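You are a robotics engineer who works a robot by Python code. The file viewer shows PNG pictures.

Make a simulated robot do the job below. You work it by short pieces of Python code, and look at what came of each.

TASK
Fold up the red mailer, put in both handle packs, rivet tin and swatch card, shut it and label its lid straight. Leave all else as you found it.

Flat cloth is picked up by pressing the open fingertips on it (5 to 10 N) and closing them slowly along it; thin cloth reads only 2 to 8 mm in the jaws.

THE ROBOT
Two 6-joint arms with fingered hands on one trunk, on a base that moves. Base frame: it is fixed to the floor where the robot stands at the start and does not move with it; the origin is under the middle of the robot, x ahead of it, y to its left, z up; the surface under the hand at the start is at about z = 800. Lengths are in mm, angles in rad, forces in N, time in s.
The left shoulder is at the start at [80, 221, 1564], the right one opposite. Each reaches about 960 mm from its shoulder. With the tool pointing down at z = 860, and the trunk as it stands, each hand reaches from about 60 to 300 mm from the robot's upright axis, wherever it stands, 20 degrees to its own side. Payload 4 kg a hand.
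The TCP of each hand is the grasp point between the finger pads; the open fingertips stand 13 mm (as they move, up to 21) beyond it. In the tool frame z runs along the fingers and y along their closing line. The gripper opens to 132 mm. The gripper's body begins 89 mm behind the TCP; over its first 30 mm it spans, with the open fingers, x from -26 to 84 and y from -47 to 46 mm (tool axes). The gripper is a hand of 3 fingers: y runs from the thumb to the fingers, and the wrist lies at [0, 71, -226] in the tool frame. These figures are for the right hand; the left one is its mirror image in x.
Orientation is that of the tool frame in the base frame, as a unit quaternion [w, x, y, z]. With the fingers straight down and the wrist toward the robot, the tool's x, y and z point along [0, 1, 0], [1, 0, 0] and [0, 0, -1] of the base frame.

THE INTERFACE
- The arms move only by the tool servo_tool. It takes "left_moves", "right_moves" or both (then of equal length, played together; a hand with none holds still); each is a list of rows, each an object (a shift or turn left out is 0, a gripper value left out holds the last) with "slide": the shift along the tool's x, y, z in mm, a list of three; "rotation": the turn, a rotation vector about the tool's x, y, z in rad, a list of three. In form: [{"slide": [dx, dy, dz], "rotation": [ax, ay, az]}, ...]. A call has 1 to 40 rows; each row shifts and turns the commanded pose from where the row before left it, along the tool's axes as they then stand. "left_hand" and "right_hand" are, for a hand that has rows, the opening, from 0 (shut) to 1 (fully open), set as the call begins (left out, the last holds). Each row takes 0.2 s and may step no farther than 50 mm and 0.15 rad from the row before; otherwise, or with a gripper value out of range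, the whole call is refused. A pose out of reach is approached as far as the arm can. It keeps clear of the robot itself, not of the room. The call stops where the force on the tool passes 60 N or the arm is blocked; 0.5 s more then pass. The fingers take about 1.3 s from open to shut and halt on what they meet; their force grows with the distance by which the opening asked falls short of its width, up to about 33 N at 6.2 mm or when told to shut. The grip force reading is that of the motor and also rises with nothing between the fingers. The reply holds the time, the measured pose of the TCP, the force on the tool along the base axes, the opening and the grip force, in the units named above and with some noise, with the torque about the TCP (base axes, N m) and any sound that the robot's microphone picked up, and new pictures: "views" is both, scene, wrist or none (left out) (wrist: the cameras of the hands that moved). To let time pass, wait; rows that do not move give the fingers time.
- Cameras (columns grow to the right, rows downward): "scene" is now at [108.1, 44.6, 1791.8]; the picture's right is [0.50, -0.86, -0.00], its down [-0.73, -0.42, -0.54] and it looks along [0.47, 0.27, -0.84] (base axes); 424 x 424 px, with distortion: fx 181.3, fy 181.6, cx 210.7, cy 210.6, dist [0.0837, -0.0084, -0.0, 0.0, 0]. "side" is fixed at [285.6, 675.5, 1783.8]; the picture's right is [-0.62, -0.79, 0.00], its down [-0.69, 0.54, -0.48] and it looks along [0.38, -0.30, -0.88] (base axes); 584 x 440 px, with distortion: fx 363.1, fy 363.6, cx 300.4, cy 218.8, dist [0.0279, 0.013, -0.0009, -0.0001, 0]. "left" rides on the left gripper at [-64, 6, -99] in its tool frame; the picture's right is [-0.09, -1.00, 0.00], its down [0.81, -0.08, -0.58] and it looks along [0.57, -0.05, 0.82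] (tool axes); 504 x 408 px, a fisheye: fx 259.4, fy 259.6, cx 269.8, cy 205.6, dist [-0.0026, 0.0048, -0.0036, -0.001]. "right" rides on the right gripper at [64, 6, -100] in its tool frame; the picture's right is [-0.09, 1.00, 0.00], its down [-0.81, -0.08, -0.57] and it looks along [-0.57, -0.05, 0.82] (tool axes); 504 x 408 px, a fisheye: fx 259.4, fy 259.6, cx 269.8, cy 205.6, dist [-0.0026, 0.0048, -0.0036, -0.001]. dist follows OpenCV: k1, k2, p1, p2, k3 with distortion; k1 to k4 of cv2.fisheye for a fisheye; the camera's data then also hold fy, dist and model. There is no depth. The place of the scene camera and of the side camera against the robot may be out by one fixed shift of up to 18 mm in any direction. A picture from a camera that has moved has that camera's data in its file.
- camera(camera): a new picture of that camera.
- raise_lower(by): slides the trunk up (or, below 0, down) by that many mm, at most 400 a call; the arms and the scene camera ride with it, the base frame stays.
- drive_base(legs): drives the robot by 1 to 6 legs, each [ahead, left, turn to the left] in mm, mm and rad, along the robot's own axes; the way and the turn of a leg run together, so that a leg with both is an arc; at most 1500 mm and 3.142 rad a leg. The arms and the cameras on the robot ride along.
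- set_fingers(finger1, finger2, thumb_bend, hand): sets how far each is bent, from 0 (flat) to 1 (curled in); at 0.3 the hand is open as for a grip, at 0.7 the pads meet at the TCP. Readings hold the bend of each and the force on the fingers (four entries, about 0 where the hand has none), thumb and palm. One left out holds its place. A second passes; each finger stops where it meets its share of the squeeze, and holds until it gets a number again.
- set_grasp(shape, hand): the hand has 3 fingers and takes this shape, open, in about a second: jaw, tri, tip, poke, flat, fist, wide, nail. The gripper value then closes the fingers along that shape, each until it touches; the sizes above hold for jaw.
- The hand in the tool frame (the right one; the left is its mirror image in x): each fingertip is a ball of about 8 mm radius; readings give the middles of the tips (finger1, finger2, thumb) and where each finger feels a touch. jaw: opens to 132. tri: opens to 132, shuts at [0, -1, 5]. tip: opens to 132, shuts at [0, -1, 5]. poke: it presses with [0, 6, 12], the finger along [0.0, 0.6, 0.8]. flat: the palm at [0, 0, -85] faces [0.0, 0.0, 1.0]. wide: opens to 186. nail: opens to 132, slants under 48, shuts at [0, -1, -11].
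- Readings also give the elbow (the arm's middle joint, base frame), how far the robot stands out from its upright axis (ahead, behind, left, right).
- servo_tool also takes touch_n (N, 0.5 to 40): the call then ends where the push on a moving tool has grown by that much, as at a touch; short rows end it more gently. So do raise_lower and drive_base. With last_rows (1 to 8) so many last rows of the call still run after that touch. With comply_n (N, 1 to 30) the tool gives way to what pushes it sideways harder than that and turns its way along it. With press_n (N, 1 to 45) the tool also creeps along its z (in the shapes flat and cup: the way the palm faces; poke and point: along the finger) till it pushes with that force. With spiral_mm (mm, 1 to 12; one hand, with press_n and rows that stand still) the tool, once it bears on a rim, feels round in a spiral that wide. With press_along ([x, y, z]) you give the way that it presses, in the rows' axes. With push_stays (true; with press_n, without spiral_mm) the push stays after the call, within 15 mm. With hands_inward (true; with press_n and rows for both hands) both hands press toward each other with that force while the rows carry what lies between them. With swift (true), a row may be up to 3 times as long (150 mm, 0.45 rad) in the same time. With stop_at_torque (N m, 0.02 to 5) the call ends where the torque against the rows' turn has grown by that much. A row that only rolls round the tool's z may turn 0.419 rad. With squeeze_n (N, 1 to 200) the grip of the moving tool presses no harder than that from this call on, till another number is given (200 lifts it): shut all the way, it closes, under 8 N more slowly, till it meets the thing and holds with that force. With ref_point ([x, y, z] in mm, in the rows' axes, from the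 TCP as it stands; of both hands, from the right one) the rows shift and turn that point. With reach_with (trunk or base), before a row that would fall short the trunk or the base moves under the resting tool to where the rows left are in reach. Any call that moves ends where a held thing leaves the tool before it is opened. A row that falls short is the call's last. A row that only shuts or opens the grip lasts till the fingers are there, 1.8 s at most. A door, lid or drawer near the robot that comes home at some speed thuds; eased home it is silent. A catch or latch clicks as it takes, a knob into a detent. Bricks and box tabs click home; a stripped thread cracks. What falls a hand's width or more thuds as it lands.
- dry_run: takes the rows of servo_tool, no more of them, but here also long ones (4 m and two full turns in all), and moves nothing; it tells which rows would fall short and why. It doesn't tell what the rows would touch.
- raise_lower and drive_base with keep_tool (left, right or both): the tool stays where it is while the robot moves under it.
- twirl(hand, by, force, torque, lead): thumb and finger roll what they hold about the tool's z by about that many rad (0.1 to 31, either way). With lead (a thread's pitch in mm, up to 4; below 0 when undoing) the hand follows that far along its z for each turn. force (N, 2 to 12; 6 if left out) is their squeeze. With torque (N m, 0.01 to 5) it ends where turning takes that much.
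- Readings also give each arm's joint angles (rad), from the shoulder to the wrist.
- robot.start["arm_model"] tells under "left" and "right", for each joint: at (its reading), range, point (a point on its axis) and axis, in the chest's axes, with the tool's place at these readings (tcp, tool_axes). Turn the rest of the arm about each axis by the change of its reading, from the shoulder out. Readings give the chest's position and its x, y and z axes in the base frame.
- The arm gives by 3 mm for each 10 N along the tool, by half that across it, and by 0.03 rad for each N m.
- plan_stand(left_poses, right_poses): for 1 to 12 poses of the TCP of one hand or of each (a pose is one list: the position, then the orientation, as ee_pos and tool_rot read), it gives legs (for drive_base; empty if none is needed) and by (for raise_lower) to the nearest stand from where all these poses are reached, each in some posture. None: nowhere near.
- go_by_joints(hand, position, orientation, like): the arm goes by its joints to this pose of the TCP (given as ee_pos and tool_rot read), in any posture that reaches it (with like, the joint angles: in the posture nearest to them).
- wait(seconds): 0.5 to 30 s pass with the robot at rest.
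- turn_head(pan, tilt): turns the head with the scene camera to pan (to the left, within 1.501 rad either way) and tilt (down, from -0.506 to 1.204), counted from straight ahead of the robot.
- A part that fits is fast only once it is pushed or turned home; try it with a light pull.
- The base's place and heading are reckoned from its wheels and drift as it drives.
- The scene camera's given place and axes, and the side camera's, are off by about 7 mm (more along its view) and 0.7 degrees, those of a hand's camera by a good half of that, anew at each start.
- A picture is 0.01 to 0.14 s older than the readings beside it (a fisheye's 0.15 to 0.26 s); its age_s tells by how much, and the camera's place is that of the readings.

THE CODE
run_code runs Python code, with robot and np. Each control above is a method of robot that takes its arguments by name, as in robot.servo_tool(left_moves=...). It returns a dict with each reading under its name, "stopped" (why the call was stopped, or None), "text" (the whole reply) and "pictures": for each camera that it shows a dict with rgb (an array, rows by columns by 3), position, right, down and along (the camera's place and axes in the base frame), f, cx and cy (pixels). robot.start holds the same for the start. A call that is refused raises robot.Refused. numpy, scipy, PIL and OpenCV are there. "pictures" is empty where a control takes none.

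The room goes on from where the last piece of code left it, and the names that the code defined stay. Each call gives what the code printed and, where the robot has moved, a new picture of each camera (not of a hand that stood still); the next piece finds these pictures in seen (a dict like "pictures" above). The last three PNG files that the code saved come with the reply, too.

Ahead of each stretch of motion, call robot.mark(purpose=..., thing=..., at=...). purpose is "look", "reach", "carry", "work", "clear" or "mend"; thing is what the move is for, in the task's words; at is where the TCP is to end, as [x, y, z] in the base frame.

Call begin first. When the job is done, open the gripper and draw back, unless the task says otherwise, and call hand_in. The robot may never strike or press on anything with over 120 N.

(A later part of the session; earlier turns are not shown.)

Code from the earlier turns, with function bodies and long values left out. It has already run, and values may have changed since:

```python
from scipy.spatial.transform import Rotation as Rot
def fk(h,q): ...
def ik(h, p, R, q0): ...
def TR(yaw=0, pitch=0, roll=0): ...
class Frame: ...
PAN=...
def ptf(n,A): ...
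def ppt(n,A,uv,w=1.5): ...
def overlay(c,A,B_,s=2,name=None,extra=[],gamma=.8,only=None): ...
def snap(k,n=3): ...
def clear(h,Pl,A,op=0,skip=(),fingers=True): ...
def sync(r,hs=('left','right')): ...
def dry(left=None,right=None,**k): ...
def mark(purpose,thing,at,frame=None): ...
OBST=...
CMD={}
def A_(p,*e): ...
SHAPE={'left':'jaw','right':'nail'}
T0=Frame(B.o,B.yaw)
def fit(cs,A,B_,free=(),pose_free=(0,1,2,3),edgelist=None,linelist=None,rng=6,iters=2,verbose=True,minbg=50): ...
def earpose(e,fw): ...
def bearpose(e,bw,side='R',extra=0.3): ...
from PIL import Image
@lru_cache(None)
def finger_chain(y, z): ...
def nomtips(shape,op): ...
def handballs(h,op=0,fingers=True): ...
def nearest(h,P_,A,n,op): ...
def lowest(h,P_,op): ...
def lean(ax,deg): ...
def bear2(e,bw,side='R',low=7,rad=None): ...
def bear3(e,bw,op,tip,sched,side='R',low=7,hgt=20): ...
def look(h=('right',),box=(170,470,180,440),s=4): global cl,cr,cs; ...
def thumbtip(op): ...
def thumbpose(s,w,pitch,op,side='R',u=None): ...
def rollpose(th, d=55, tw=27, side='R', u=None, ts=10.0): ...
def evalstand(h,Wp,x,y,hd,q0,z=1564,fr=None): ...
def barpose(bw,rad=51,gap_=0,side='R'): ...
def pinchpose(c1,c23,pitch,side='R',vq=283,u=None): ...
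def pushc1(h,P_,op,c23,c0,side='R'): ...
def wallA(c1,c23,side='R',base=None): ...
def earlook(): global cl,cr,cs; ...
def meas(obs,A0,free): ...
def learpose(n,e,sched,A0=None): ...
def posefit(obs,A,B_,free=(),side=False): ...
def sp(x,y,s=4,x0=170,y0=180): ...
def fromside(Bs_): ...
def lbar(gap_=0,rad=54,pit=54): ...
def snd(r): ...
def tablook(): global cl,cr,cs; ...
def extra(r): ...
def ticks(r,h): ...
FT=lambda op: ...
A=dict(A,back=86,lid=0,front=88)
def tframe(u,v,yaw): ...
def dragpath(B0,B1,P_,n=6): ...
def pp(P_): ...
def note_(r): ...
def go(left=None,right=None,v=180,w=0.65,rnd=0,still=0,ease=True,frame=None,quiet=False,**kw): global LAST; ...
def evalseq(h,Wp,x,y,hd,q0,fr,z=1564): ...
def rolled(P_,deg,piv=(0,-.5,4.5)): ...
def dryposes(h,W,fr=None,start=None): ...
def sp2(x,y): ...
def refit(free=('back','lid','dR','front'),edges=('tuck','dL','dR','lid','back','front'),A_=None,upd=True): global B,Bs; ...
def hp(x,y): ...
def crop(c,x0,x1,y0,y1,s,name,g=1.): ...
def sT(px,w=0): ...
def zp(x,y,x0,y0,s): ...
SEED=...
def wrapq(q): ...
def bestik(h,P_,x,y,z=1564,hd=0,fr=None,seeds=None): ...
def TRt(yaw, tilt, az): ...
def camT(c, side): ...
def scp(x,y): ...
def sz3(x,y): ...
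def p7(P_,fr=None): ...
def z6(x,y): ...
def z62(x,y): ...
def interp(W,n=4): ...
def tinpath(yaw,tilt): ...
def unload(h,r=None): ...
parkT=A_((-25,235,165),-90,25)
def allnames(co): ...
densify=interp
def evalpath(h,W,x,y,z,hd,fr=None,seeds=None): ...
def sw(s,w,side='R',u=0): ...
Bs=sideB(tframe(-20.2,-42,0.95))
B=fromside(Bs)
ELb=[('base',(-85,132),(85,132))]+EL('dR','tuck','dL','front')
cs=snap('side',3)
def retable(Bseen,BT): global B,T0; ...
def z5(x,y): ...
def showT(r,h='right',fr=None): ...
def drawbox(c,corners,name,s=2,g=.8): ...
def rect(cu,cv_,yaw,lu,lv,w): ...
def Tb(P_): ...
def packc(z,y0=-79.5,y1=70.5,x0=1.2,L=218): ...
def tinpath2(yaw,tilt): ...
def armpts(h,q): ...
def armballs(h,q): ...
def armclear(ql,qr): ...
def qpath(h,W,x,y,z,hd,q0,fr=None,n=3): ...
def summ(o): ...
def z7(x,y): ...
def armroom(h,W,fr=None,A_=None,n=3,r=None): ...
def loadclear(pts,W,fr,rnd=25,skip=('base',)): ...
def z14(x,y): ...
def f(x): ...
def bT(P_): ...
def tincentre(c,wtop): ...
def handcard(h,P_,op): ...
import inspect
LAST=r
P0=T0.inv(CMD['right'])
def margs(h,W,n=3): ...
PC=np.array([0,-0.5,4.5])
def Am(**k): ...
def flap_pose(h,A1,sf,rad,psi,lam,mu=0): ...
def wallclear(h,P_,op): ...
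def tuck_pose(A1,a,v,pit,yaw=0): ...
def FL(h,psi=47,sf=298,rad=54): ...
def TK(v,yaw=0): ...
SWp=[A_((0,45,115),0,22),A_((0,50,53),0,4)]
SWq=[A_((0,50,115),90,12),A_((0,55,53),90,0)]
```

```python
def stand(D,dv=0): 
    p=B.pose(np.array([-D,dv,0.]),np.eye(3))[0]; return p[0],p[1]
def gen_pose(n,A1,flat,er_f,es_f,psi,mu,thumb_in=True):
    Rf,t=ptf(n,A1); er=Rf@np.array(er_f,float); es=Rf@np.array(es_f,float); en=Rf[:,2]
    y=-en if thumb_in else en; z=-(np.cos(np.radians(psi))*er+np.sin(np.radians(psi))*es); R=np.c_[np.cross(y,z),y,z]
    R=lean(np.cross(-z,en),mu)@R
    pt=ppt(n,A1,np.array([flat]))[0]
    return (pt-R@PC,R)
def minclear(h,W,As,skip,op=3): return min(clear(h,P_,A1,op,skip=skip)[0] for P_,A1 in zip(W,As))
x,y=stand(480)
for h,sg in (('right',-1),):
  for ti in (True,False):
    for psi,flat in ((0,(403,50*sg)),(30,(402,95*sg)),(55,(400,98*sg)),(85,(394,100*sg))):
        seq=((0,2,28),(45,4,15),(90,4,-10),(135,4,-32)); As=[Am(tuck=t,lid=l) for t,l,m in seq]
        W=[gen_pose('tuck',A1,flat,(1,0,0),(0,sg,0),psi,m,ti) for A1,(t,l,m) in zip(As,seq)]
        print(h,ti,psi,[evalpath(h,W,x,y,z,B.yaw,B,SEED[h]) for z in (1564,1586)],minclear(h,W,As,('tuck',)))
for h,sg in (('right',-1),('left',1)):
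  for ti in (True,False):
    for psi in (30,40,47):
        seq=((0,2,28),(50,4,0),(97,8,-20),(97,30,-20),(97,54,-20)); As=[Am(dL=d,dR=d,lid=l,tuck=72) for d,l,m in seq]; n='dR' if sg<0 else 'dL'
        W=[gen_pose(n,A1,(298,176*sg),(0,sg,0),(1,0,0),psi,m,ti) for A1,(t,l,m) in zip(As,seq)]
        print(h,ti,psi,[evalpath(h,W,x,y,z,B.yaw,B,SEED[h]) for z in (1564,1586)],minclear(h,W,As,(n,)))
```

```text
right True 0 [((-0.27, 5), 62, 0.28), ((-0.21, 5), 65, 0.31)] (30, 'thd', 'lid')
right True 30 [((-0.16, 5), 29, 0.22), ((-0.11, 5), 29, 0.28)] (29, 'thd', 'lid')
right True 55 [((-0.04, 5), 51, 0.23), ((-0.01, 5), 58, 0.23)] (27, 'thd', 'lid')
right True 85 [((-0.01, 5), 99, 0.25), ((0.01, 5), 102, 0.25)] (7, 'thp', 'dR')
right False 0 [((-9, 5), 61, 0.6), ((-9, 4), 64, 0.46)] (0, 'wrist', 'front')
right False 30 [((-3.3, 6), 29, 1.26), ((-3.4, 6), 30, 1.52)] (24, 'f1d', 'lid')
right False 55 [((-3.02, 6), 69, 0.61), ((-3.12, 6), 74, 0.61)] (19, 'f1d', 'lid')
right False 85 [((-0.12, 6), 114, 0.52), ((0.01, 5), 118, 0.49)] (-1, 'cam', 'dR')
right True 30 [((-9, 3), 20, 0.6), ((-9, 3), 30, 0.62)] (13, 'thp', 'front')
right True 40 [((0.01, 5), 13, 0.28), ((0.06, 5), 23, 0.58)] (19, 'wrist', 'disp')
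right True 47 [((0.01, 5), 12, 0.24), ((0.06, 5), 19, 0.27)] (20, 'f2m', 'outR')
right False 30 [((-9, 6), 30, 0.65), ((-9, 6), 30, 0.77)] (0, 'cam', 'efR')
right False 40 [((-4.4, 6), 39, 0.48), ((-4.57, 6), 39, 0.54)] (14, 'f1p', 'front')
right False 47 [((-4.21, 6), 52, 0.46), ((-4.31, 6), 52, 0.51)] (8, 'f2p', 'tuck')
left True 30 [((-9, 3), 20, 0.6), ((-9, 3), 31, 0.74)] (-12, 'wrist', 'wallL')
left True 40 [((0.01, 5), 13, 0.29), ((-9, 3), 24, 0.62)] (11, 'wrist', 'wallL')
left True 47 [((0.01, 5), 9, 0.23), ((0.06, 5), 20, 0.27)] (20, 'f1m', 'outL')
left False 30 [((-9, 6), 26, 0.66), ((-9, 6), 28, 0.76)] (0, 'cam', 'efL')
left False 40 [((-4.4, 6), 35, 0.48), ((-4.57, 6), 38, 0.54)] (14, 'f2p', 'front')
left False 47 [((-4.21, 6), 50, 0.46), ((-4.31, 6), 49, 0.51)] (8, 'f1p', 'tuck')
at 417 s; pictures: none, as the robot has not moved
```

```python
def stagem(h,W,x,y,z,hd,fr=None):
    fr=fr or B; b=bestik(h,W[0],x,y,z,hd,fr,SEED[h])
    if b[3] is None: return None
    o=qpath(h,W,x,y,z,hd,np.array(b[3]),fr,3); 
    return [np.round(o[i][0],2)[[3,4,5,6]].tolist() for i in range(0,len(o),3)]
for D in (460,490):
  x,y=stand(D)
  for z in (1564,1586):
    h='right'; sg=-1
    for psi,flat in ((50,(400,98*sg)),(65,(398,100*sg))):
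        seq=((0,2,34),(45,4,20),(90,4,-8),(135,4,-32)); As=[Am(tuck=t,lid=l) for t,l,m in seq]
        W=[gen_pose('tuck',A1,flat,(1,0,0),(0,sg,0),psi,m,True) for A1,(t,l,m) in zip(As,seq)]
        print(D,z,'tuck',psi,stagem(h,W,x,y,z,B.yaw))
    for psi in (42,50):
        seq=((0,2,34),(50,4,5),(97,8,-18),(97,30,-18),(97,54,-18)); As=[Am(dL=d,dR=d,lid=l,tuck=72) for d,l,m in seq]; n='dR'
        W=[gen_pose(n,A1,(298,176*sg),(0,sg,0),(1,0,0),psi,m,True) for A1,(t,l,m) in zip(As,seq)]
        print(D,z,'flap',psi,stagem(h,W,x,y,z,B.yaw))
```

```text
460 1564 tuck 50 [[1.71, 0.94, -1.99, 0.21], [1.84, 0.83, -1.63, -0.58], [1.83, 0.64, -1.25, -1.11], [1.65, 0.57, -0.43, -1.37]]
460 1564 tuck 65 [[1.56, 1.17, -1.94, 0.11], [1.6, 1.01, -1.78, -0.79], [1.69, 0.71, -1.47, -1.37], [1.68, 0.61, -0.63, -1.68]]
460 1564 flap 42 [[1.41, 0.8, -1.93, -0.15], [1.7, 0.99, -1.72, 0.48], [1.82, 1.23, -1.05, 0.71], [1.56, 1.71, -1.01, -0.15], [0.83, 2.1, -1.37, -1.07]]
460 1564 flap 50 [[1.5, 0.68, -1.93, -0.09], [1.73, 0.9, -1.78, 0.62], [1.84, 1.14, -1.14, 0.93], [1.65, 1.57, -1.01, 0.11], [1.04, 2.01, -1.26, -0.82]]
460 1586 tuck 50 [[1.65, 0.92, -1.95, 0.16], [1.78, 0.83, -1.59, -0.63], [1.76, 0.65, -1.2, -1.15], [1.56, 0.66, -0.37, -1.47]]
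460 1586 tuck 65 [[1.5, 1.15, -1.91, 0.04], [1.53, 1.0, -1.74, -0.84], [1.62, 0.72, -1.42, -1.41], [1.6, 0.66, -0.58, -1.74]]
460 1586 flap 42 [[1.33, 0.78, -1.89, -0.2], [1.64, 0.98, -1.69, 0.42], [1.74, 1.26, -1.03, 0.64], [1.46, 1.75, -1.02, -0.23], [0.58, 2.12, -1.44, -1.19]]
460 1586 flap 50 [[1.43, 0.66, -1.88, -0.14], [1.66, 0.89, -1.74, 0.57], [1.77, 1.17, -1.11, 0.86], [1.56, 1.61, -1.01, 0.04], [0.87, 2.04, -1.3, -0.91]]
490 1564 tuck 50 [[1.6, 0.93, -1.97, 0.19], [1.76, 0.83, -1.62, -0.57], [1.76, 0.63, -1.25, -1.09], [1.59, 0.56, -0.44, -1.35]]
490 1564 tuck 65 [[1.46, 1.16, -1.92, 0.09], [1.51, 1.01, -1.75, -0.79], [1.61, 0.71, -1.45, -1.36], [1.62, 0.59, -0.63, -1.66]]
490 1564 flap 42 [[1.3, 0.79, -1.9, -0.16], [1.62, 0.99, -1.71, 0.48], [1.76, 1.22, -1.06, 0.73], [1.51, 1.7, -0.99, -0.12], [0.76, 2.11, -1.36, -1.07]]
490 1564 flap 50 [[1.39, 0.67, -1.9, -0.1], [1.64, 0.9, -1.76, 0.63], [1.78, 1.13, -1.14, 0.94], [1.6, 1.56, -1.0, 0.14], [0.99, 2.02, -1.24, -0.81]]
490 1586 tuck 50 [[1.55, 0.91, -1.93, 0.14], [1.7, 0.83, -1.58, -0.62], [1.69, 0.65, -1.2, -1.13], [1.5, 0.64, -0.39, -1.45]]
490 1586 tuck 65 [[1.39, 1.14, -1.89, 0.02], [1.43, 1.0, -1.72, -0.84], [1.54, 0.71, -1.41, -1.4], [1.54, 0.64, -0.58, -1.72]]
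490 1586 flap 42 [[1.22, 0.78, -1.85, -0.21], [1.55, 0.98, -1.67, 0.43], [1.68, 1.25, -1.03, 0.66], [1.41, 1.74, -1.0, -0.2], [0.46, 2.14, -1.44, -1.21]]
490 1586 flap 50 [[1.31, 0.66, -1.85, -0.14], [1.58, 0.89, -1.72, 0.57], [1.71, 1.16, -1.11, 0.88], [1.51, 1.6, -1.0, 0.06], [0.81, 2.05, -1.29, -0.91]]
at 417 s; pictures: none, as the robot has not moved
```

```python
print({k:v for k,v in LAST.items() if 'stand' in k or 'robot' in k})
xs,ys=stand(480); print(xs,ys)
W=[P0,A_((-50,-760,85),5,3),A_((-30,-600,118),5,14),A_((-20,-470,122),5,20)]
armroom('right',W); print(dry(right=W[1:],frame=T0)[:250])
for z in (1564,):
  for nm,WW in (('y0',[W[-1],bT(A_((-15,-150,122),0,22)),bT(A_((-28,48,116),0,20)),bT(A_((-32,52,53),0,6))]),('y90',[W[-1],bT(A_((-5,-150,122),60,20)),bT(A_((0,48,116),90,12)),bT(A_((0,56,53),90,-2))])):
    o=qpath('right',WW,xs,ys,z,B.yaw,LAST['right_joint angles'],T0,3); print(nm,summ(o),[np.round(o[i][0],2)[[3,4,5,6]].tolist() for i in range(0,len(o),3)],[clear('right',Tb(p),A,34)[0] for p in WW[1:]])
o=qpath('left',[parkT,parkT],xs,ys,1564,B.yaw,LAST['left_joint angles'],T0,1); print(summ(o),np.round(o[-1][0],2))
```

```text
{'robot x, y, heading': [291.4, 296.8, -0.003], 'stands out': [402.0, 290.0, 530.0, 698.0]}
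53.18053749951798 406.05057098506006
IK ((0.15, 5), -26) box (231, 'dR') card 127 arms 199 wall 650
right hand would fall short: row 11, 12 (row 11: the arm would meet the robot's body; short by 24.0 mm and 0.017 rad; no clear posture reaches the last pose from here; it does with the base 0.0 mm ahead and 100.0 to the left; it does with the tool tu
y0 ((0.08, 5), 140) [[1.41, -0.19, -1.86, -0.58], [1.6, 0.06, -1.91, 0.2], [1.32, 0.21, -1.81, 0.66], [0.78, 0.32, -1.72, 0.55]] [(24, 'thd', 'outR'), (36, 'thm', 'front'), (3, 'thm', 'front')]
y90 ((-9, 3), 155) [[1.41, -0.19, -1.86, -0.58], [1.54, -0.28, -1.81, -0.92], [1.13, -0.4, -1.76, -0.96], [0.24, -0.52, -1.51, -0.66]] [(35, 'f1d', 'inR'), (43, 'cam', 'lid'), (8, 'f1p', 'inL')]
((0.37, 5), 179) [ 0.2  0.1  0.   1.6 -0.2 -1.6 -1.8]
at 417 s; pictures: scene, side
```

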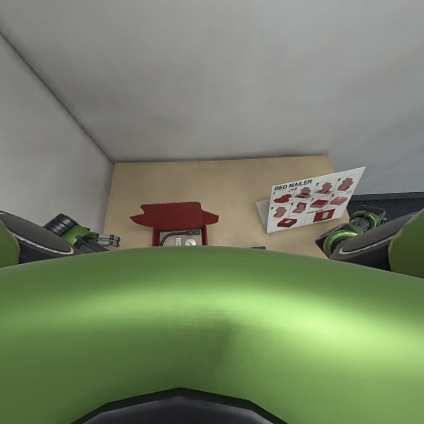

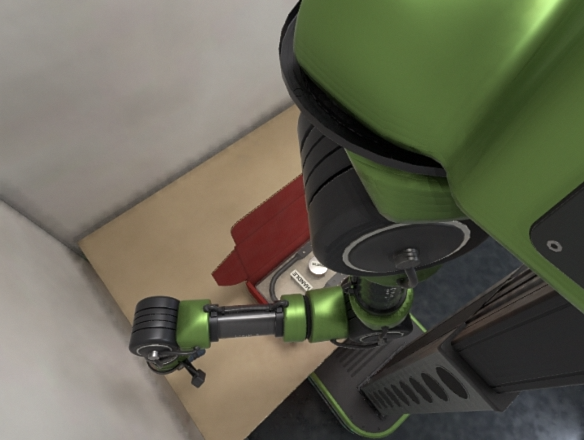

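```python
cl=snap('left',3)
Al,Bl=fit([cl],A,B,(),pose_free=(0,1,3),rng=5,linelist=[],iters=3,edgelist=ELb); BlT=(T0.l(Bl.o),Bl.yaw-T0.yaw); print(BlT)
W=[A_((-50,-775,80),5,2),A_((-28,-620,118),5,15)]
d=dry(right=W,frame=T0); print(d[:200]); assert 'every row' in d
mark('carry','swatch card',bT(A_((-12,44,53),0,6))[0],T0)
r=go(right=W,frame=T0,v=170,rnd=30,quiet=True); showT(r,'right')
x0,y0,h0=r['robot x, y, heading']; dh=np.radians(B.yaw)-h0
# arc leg: chord is turned by half of the turn
Rm=Rot.from_euler('z',-(h0+dh/2)).as_matrix()[:2,:2]; leg=Rm@np.array([xs-x0,ys-y0]); print(leg,dh)
r=note_(robot.drive_base(legs=[[float(leg[0]),float(leg[1]),float(dh)]],keep_tool='both')); LAST=r; sync(r)
print(r['stopped'],r['robot x, y, heading'],r['chest position']); showT(r,'right'); showT(r,'left')
look()
```

```text
fit [(82, 0.3)] d [1.2 3.1 0. ] dyaw -0.87 {}
(array([-22.6, -40.2,   0. ]), np.float64(0.36767451819137875))
every row is in reach
right fingertips at the last pose, as now bent (base frame): [[576.0, -120.0, 919.0], [579.0, -144.0, 920.0], [530.0, -139.0, 909.0]]
t 419.5 None right uvw [ -28.2 -616.5  116.3] ypr [ 5.  14.9 -0.3] cmd-meas [ 0.2 -3.5  1.7] F [0.2, -0.8, 0.1] op 34.2 gf 6.0 ff [2.0, 1.9, 0.0, 0.0, 4.3, 0.0]
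   tips [[-5.2, -602.3, 117.1], [-4.0, -625.6, 118.4], [-52.6, -618.6, 106.7]] tool [[12.1, 23.5, 5.4], [-11.2, 23.0, 4.0], [0.0, -26.2, 3.0]] touch [[10.7, 22.4, 13.8], [-16.2, 22.1, 14.1], [2.3, -26.5, 12.8]] tq [0.0, -0.01, -0.01]
[-234.4  117. ] 0.07147453210306177
None [48.4, 403.5, 0.062] [52.5, 404.5, 1564.7]
t 425.3 None right uvw [ -27.5 -621.5  115.6] ypr [ 5.1 15.1 -0.4] cmd-meas [0. 0. 0.] F [0.7, 0.6, 0.1] op 34.2 gf 6.0 ff [1.8, 1.8, 0.1, 0.0, 4.2, 0.0]
   tips [[-4.6, -607.3, 116.5], [-3.4, -630.6, 117.9], [-51.9, -623.7, 105.9]] tool [[12.1, 23.5, 5.4], [-11.2, 23.0, 4.0], [0.0, -26.2, 3.0]] touch [[11.3, 21.9, 14.0], [-14.3, 21.2, 13.9], [0.8, -28.1, 13.0]] tq [-0.03, 0.01, -0.03]
t 425.3 None left uvw [-18.4 235.6 165.6] ypr [-90.4  25.8  -0.8] cmd-meas [0. 0. 0.] F [0.6, 0.3, 0.1] op 45.4 gf 0.1 ff [0.0, 0.0, 0.0, 0.0, 0.0, 0.0]
   tips [[-30.3, 205.2, 174.4], [-7.3, 206.8, 174.0], [-18.7, 263.0, 147.9]] tool [[-11.6, 31.3, 5.5], [11.4, 29.5, 4.8], [-0.4, -32.4, 4.1]] touch None tq [-0.01, 0.01, -0.01]
at 425 s; pictures: scene, right, side, s.png, h.png
```

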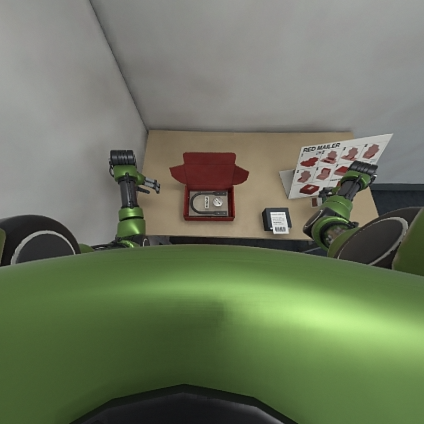

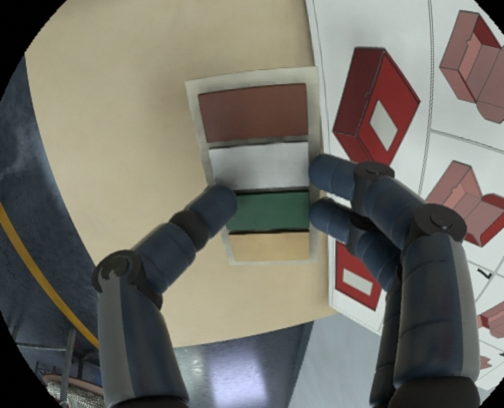

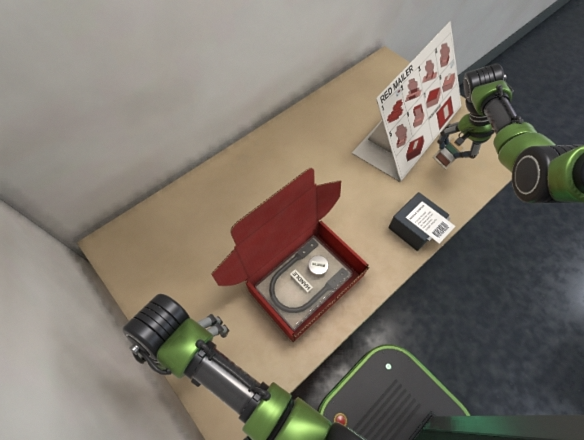

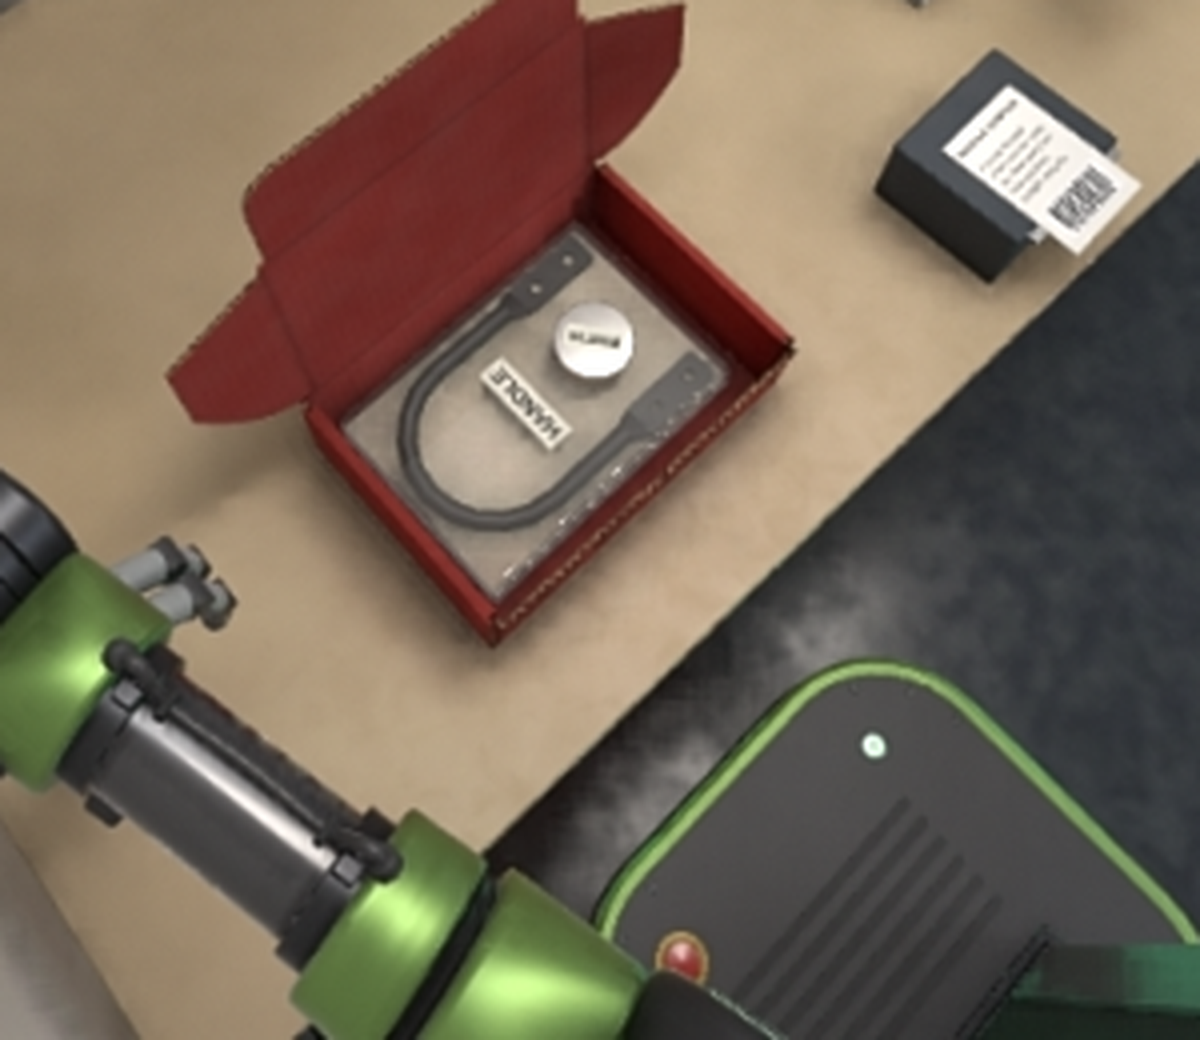

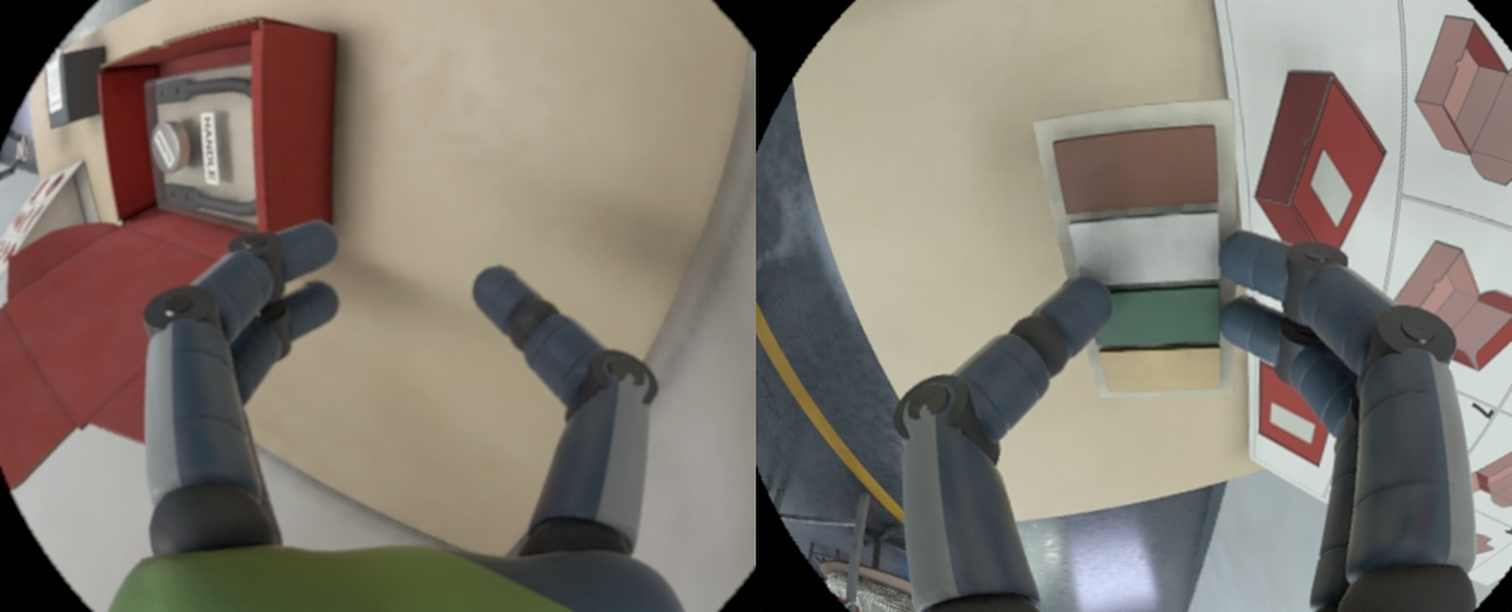

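```python
Al,Bl=fit([cl],A,B,(),pose_free=(0,1,3),rng=6,linelist=[],iters=3,edgelist=ELb)
retable(Bl,BlT)
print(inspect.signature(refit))
out=refit(('back','lid','dR','dL','tuck'),('tuck','dL','dR'))
print(A, T0.l(B.o), B.yaw-T0.yaw, 'left cam', T0.l(Bl.o), Bl.yaw-T0.yaw)
overlay(cl,A,B,2,'a.png'); 
overlay(cs,A,Bs,3,'b.png'); Image.open('b.png').crop((560,440,1200,1080)).resize((1100,1100),Image.LANCZOS).save('b.png')
```

```text
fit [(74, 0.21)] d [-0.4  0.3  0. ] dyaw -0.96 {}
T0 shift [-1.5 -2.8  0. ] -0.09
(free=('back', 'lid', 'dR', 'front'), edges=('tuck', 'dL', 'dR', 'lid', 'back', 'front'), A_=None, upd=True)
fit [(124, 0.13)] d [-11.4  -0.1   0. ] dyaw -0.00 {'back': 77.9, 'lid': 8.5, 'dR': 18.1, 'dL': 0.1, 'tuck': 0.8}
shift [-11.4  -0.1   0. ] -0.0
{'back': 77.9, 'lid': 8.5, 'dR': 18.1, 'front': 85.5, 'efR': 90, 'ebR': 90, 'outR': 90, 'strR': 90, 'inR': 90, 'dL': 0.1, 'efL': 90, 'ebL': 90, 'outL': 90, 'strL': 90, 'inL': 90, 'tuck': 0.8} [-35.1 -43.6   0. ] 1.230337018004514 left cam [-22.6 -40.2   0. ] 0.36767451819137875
at 425 s; pictures: a.png, b.png
```

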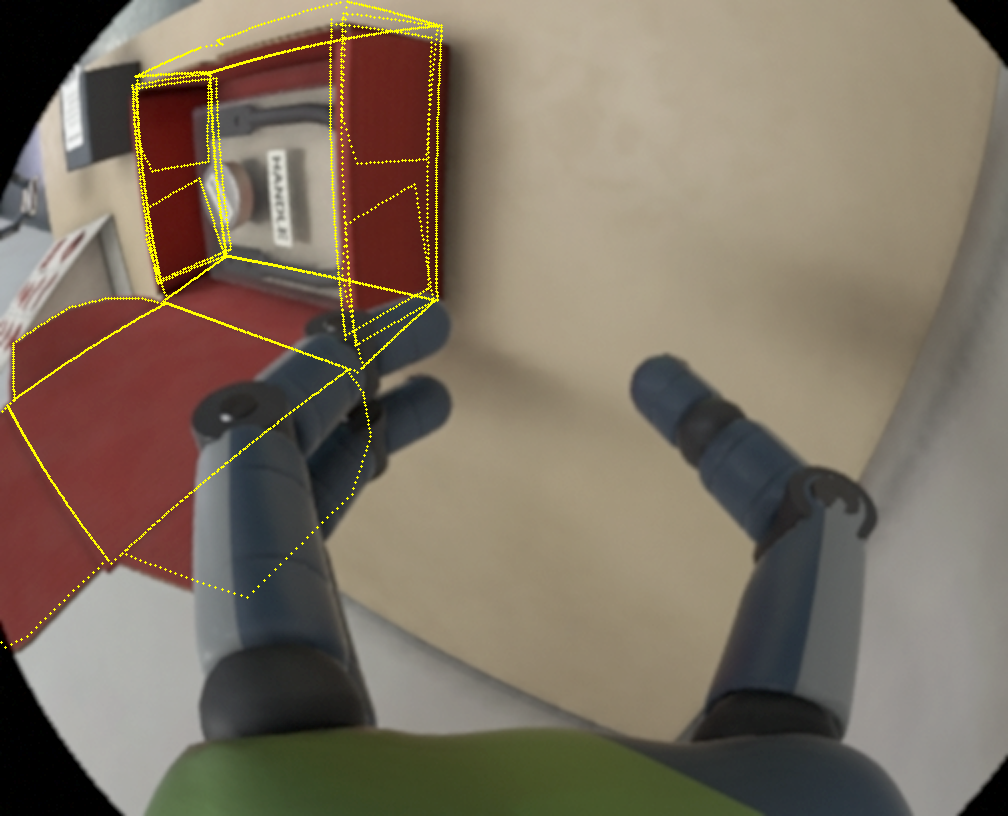

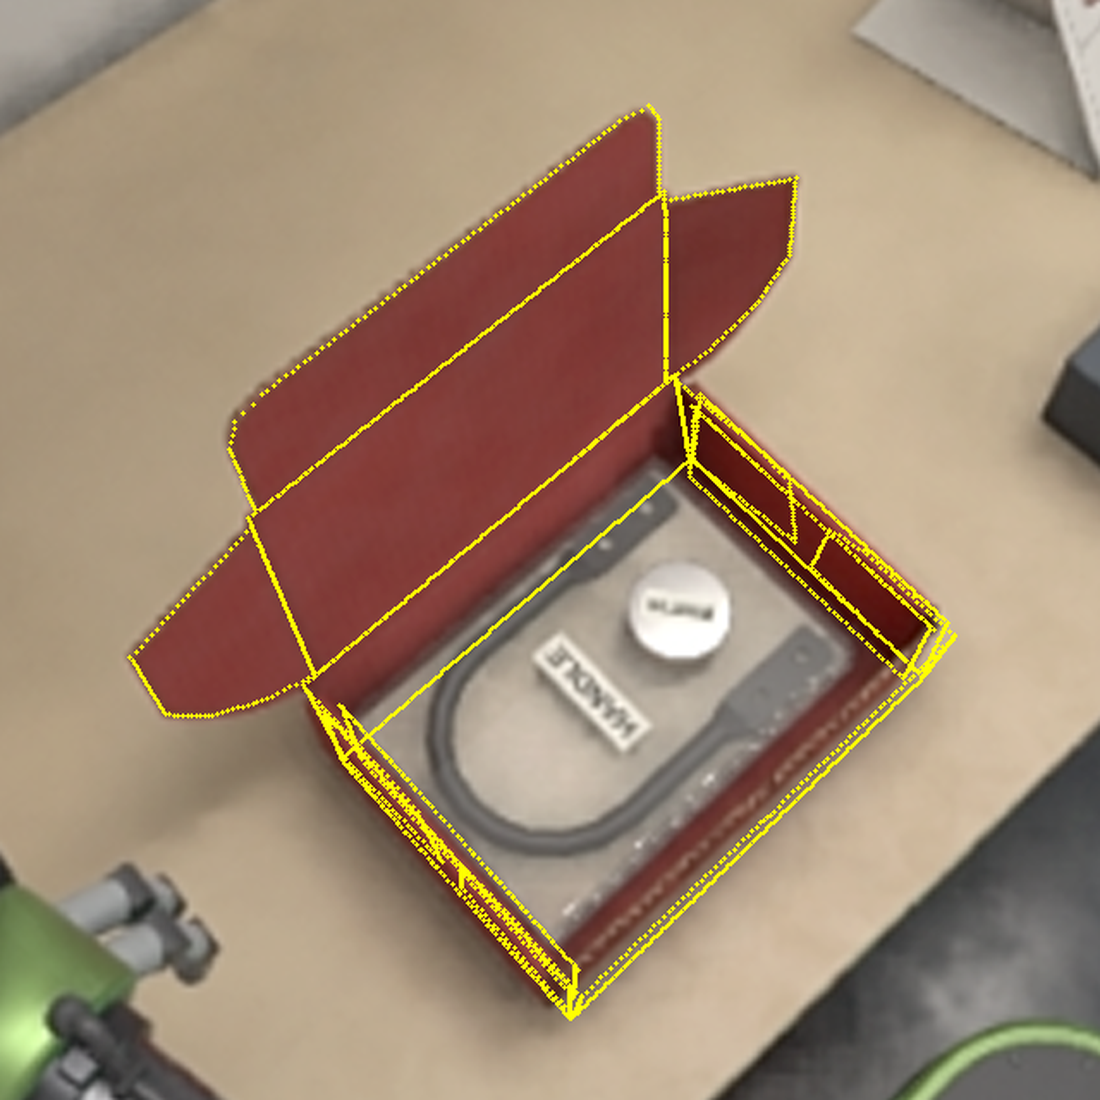

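```python
A['back']=84.8; A['lid']=2; A['tuck']=0
Bs=Frame(Bs.o+Rot.from_euler('z',Bs.yaw,degrees=True).as_matrix()@np.array([11.4,0,0]),Bs.yaw); B=fromside(Bs)
out=refit(('lid','dR','dL'),('tuck','dL','dR'))
print(A, T0.l(B.o), B.yaw-T0.yaw)
overlay(cs,A,Bs,3,'b.png'); Image.open('b.png').crop((560,440,1200,1080)).resize((1100,1100),Image.LANCZOS).save('b.png')
overlay(cl,A,B,2,'a.png')
```

```text
fit [(124, 0.15)] d [0.1 0.2 0. ] dyaw 0.06 {'lid': 2.4, 'dR': 18.8, 'dL': 0.5}
shift [0.1 0.2 0. ] 0.06
{'back': 84.8, 'lid': 2.4, 'dR': 18.8, 'front': 85.5, 'efR': 90, 'ebR': 90, 'outR': 90, 'strR': 90, 'inR': 90, 'dL': 0.5, 'efL': 90, 'ebL': 90, 'outL': 90, 'strL': 90, 'inL': 90, 'tuck': 0} [-23.6 -43.2   0. ] 1.2940972428009117
at 425 s; pictures: b.png, a.png
```

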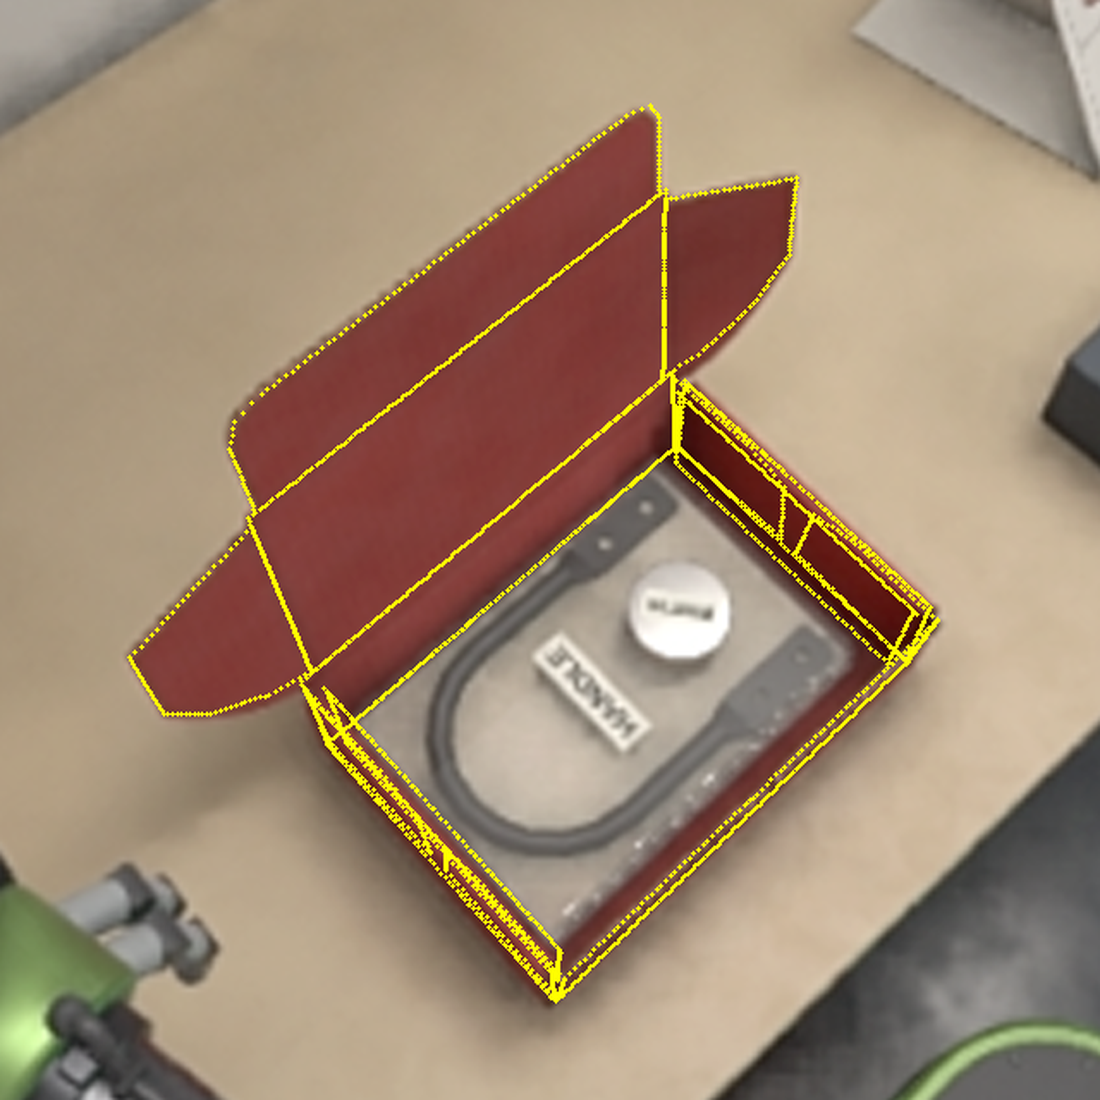

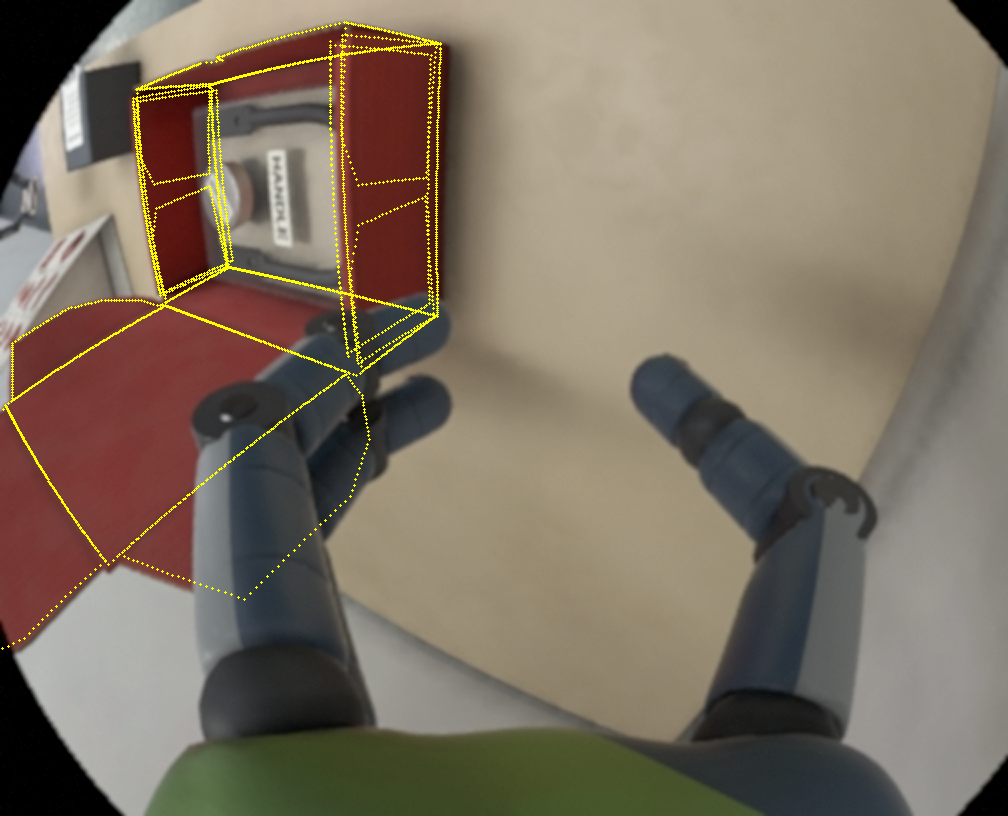

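```python
W=[bT(A_((-14,-250,124),1,21)),bT(A_((-16,30,122),0,20)),bT(A_((-14,43,92),0,13)),bT(A_((-13,43,64),0,5))]
armroom('right',[T0.inv(CMD['right'])]+W); print([clear('right',Tb(p),A,44)[:2] for p in W])
d=dry(right=W,frame=T0); print(d[:200]); assert 'every row' in d
mark('carry','swatch card',(-13,43,56))
r=go(right=W,frame=T0,v=190,rnd=30,quiet=True); showT(r,'right',B)
look()
```

```text
IK ((0.08, 5), 140) box (10, 'tuck') card 171 arms 160 wall 326
[[(51, 'thd', 'disp'), (66, 'f1m', 'dR')], [(45, 'thm', 'front'), (73, 'f1m', 'lid')], [(31, 'thm', 'front'), (45, 'wrist', 'tuck')], [(10, 'wrist', 'tuck'), (20, 'wrist', 'lid')]]
every row is in reach
right fingertips at the last pose, as now bent (base frame): [[536.0, 493.0, 864.0], [537.0, 469.0, 864.0], [488.0, 477.0, 861.0]]
t 430.7 None right uvw [-13.7  45.7  64.5] ypr [-0.   5.   0.2] cmd-meas [ 0.7 -2.7 -0.5] F [-0.4, -0.5, -0.2] op 33.7 gf 6.4 ff [1.6, 1.7, 0.1, 0.0, 3.4, 0.1]
   tips [[8.9, 56.9, 61.0], [9.0, 32.7, 61.1], [-39.5, 45.7, 59.3]] tool [[11.2, 22.2, 5.5], [-13.0, 22.3, 5.3], [0.0, -26.2, 3.0]] touch [[12.1, 21.6, 14.3], [-11.5, 21.2, 13.6], [-0.5, -28.3, 13.7]] tq [0.02, -0.01, 0.01]
at 431 s; pictures: scene, right, side, s.png, h.png
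```

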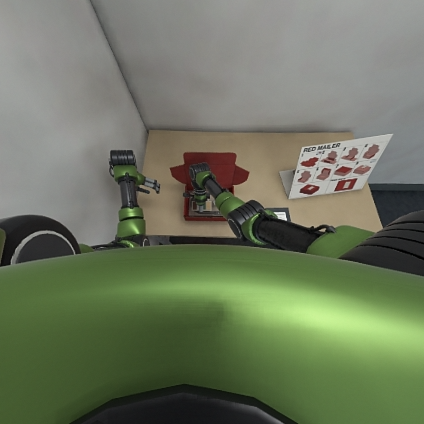

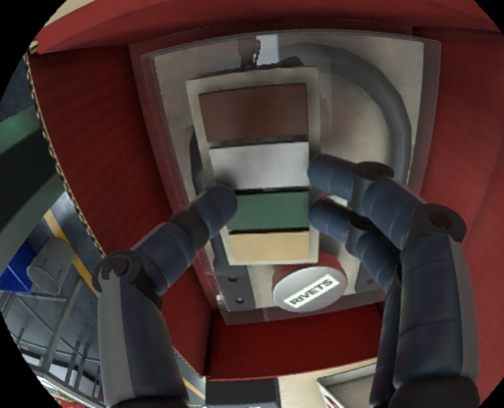

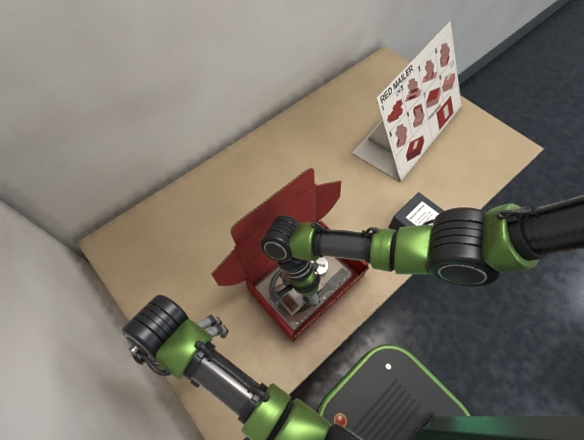

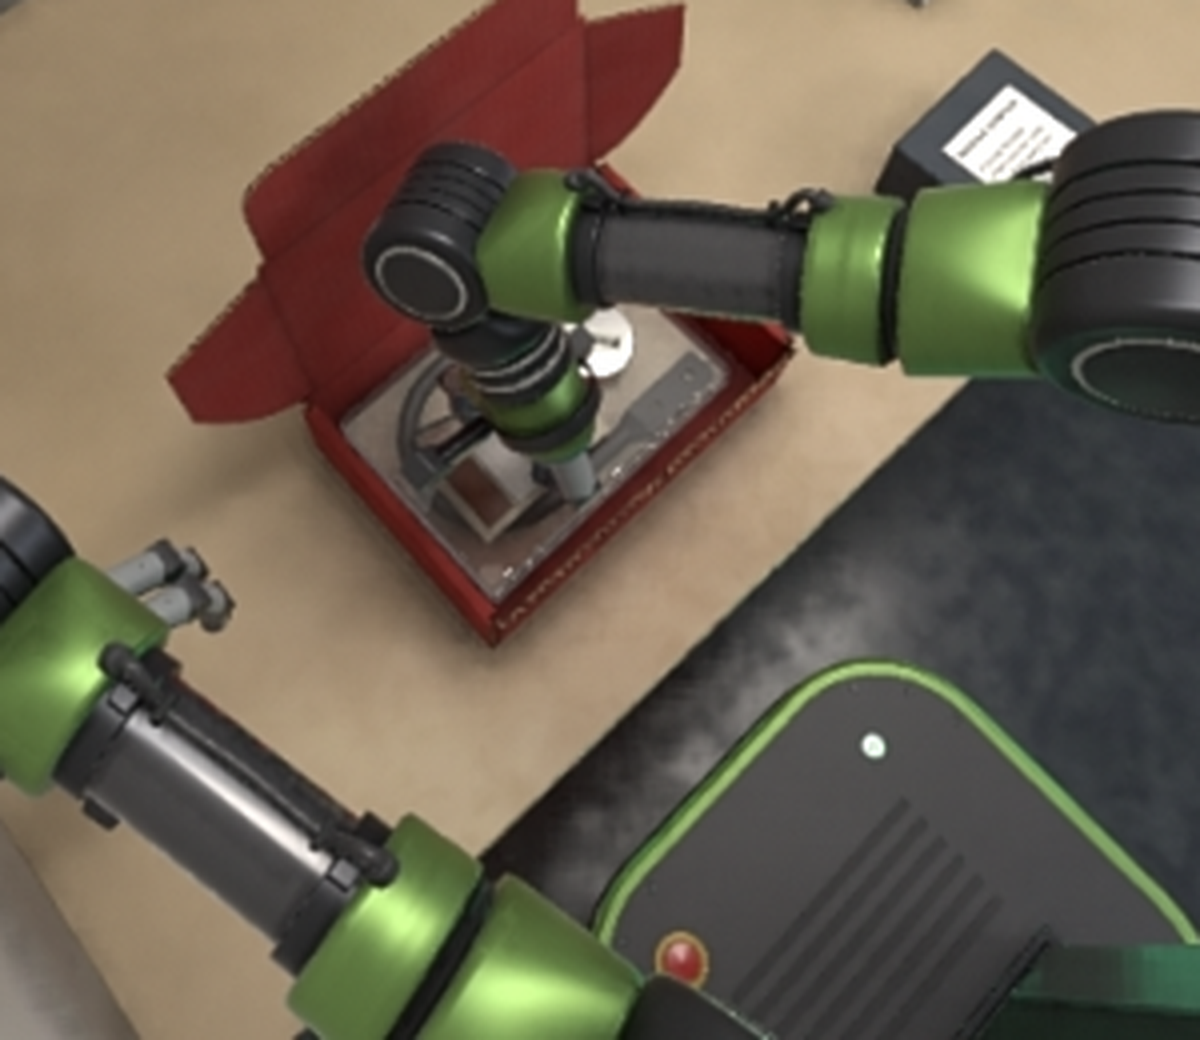

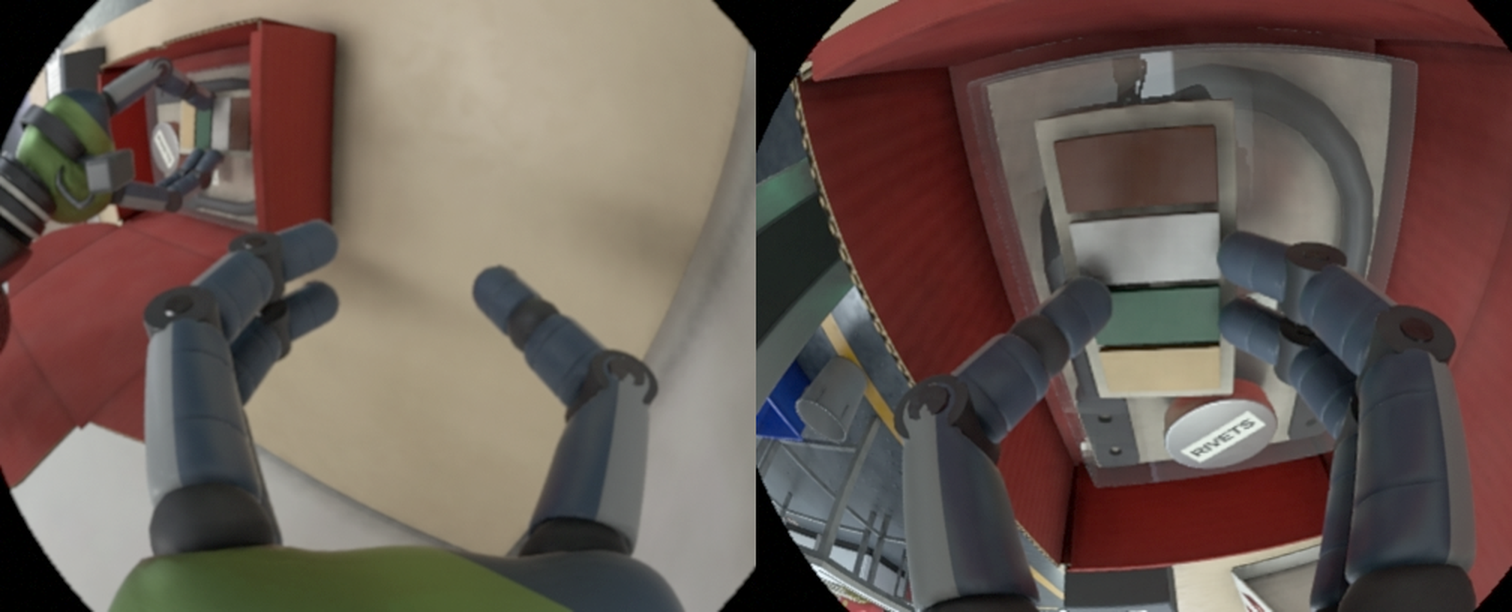

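```python
r=go(right=[A_((-14,42,52),0,4)],v=20,ease=False,touch_n=1.5,quiet=True); showT(r,'right',B)
mark('clear','swatch card',(-14,43,110))
r=note_(robot.servo_tool(right_moves=[{}]*2,right_hand=47/186)); LAST=r; showT(r,'right',B)
look()
```

```text
>> ["stopped in row 4 (right hand): the force on the tool changed by as much as was asked; the commanded pose now lies on the row's line, as far along as the tool got"]
t 432.3 stopped in row 4 (right hand): the force on the tool changed by as much as was asked; the commanded pose now lies on the row's line, as far along as the tool got right uvw [-15.2  42.9  54.4] ypr [-0.1  4.3 -0.1] cmd-meas [0. 0. 0.] F [-0.9, 0.3, -0.1] op 33.7 gf 5.9 ff [1.7, 1.7, 0.0, 0.0, 5.1, 0.1]
   tips [[7.9, 54.9, 52.1], [8.0, 30.7, 51.2], [-41.1, 42.9, 49.5]] tool [[12.0, 22.8, 4.1], [-12.2, 22.9, 5.0], [0.0, -26.2, 3.0]] touch [[12.0, 21.9, 14.4], [-12.0, 22.3, 13.8], [0.0, -26.3, 14.0]] tq [0.01, 0.02, -0.02]
t 433.4 None right uvw [-15.4  42.9  54.6] ypr [ 0.   4.3 -0.1] cmd-meas [ 0.2 -0.  -0.2] F [0.6, 0.6, -0.1] op 47.4 gf 0.0 ff [0.0, 0.1, 0.1, 0.0, 0.0, 0.0]
   tips [[14.9, 55.4, 51.9], [16.5, 31.5, 52.1], [-48.1, 43.2, 48.3]] tool [[12.5, 30.0, 5.0], [-11.4, 31.6, 4.9], [0.3, -33.1, 3.9]] touch None tq [0.01, -0.05, -0.01]
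at 433 s; pictures: scene, right, side, s.png, h.png
```

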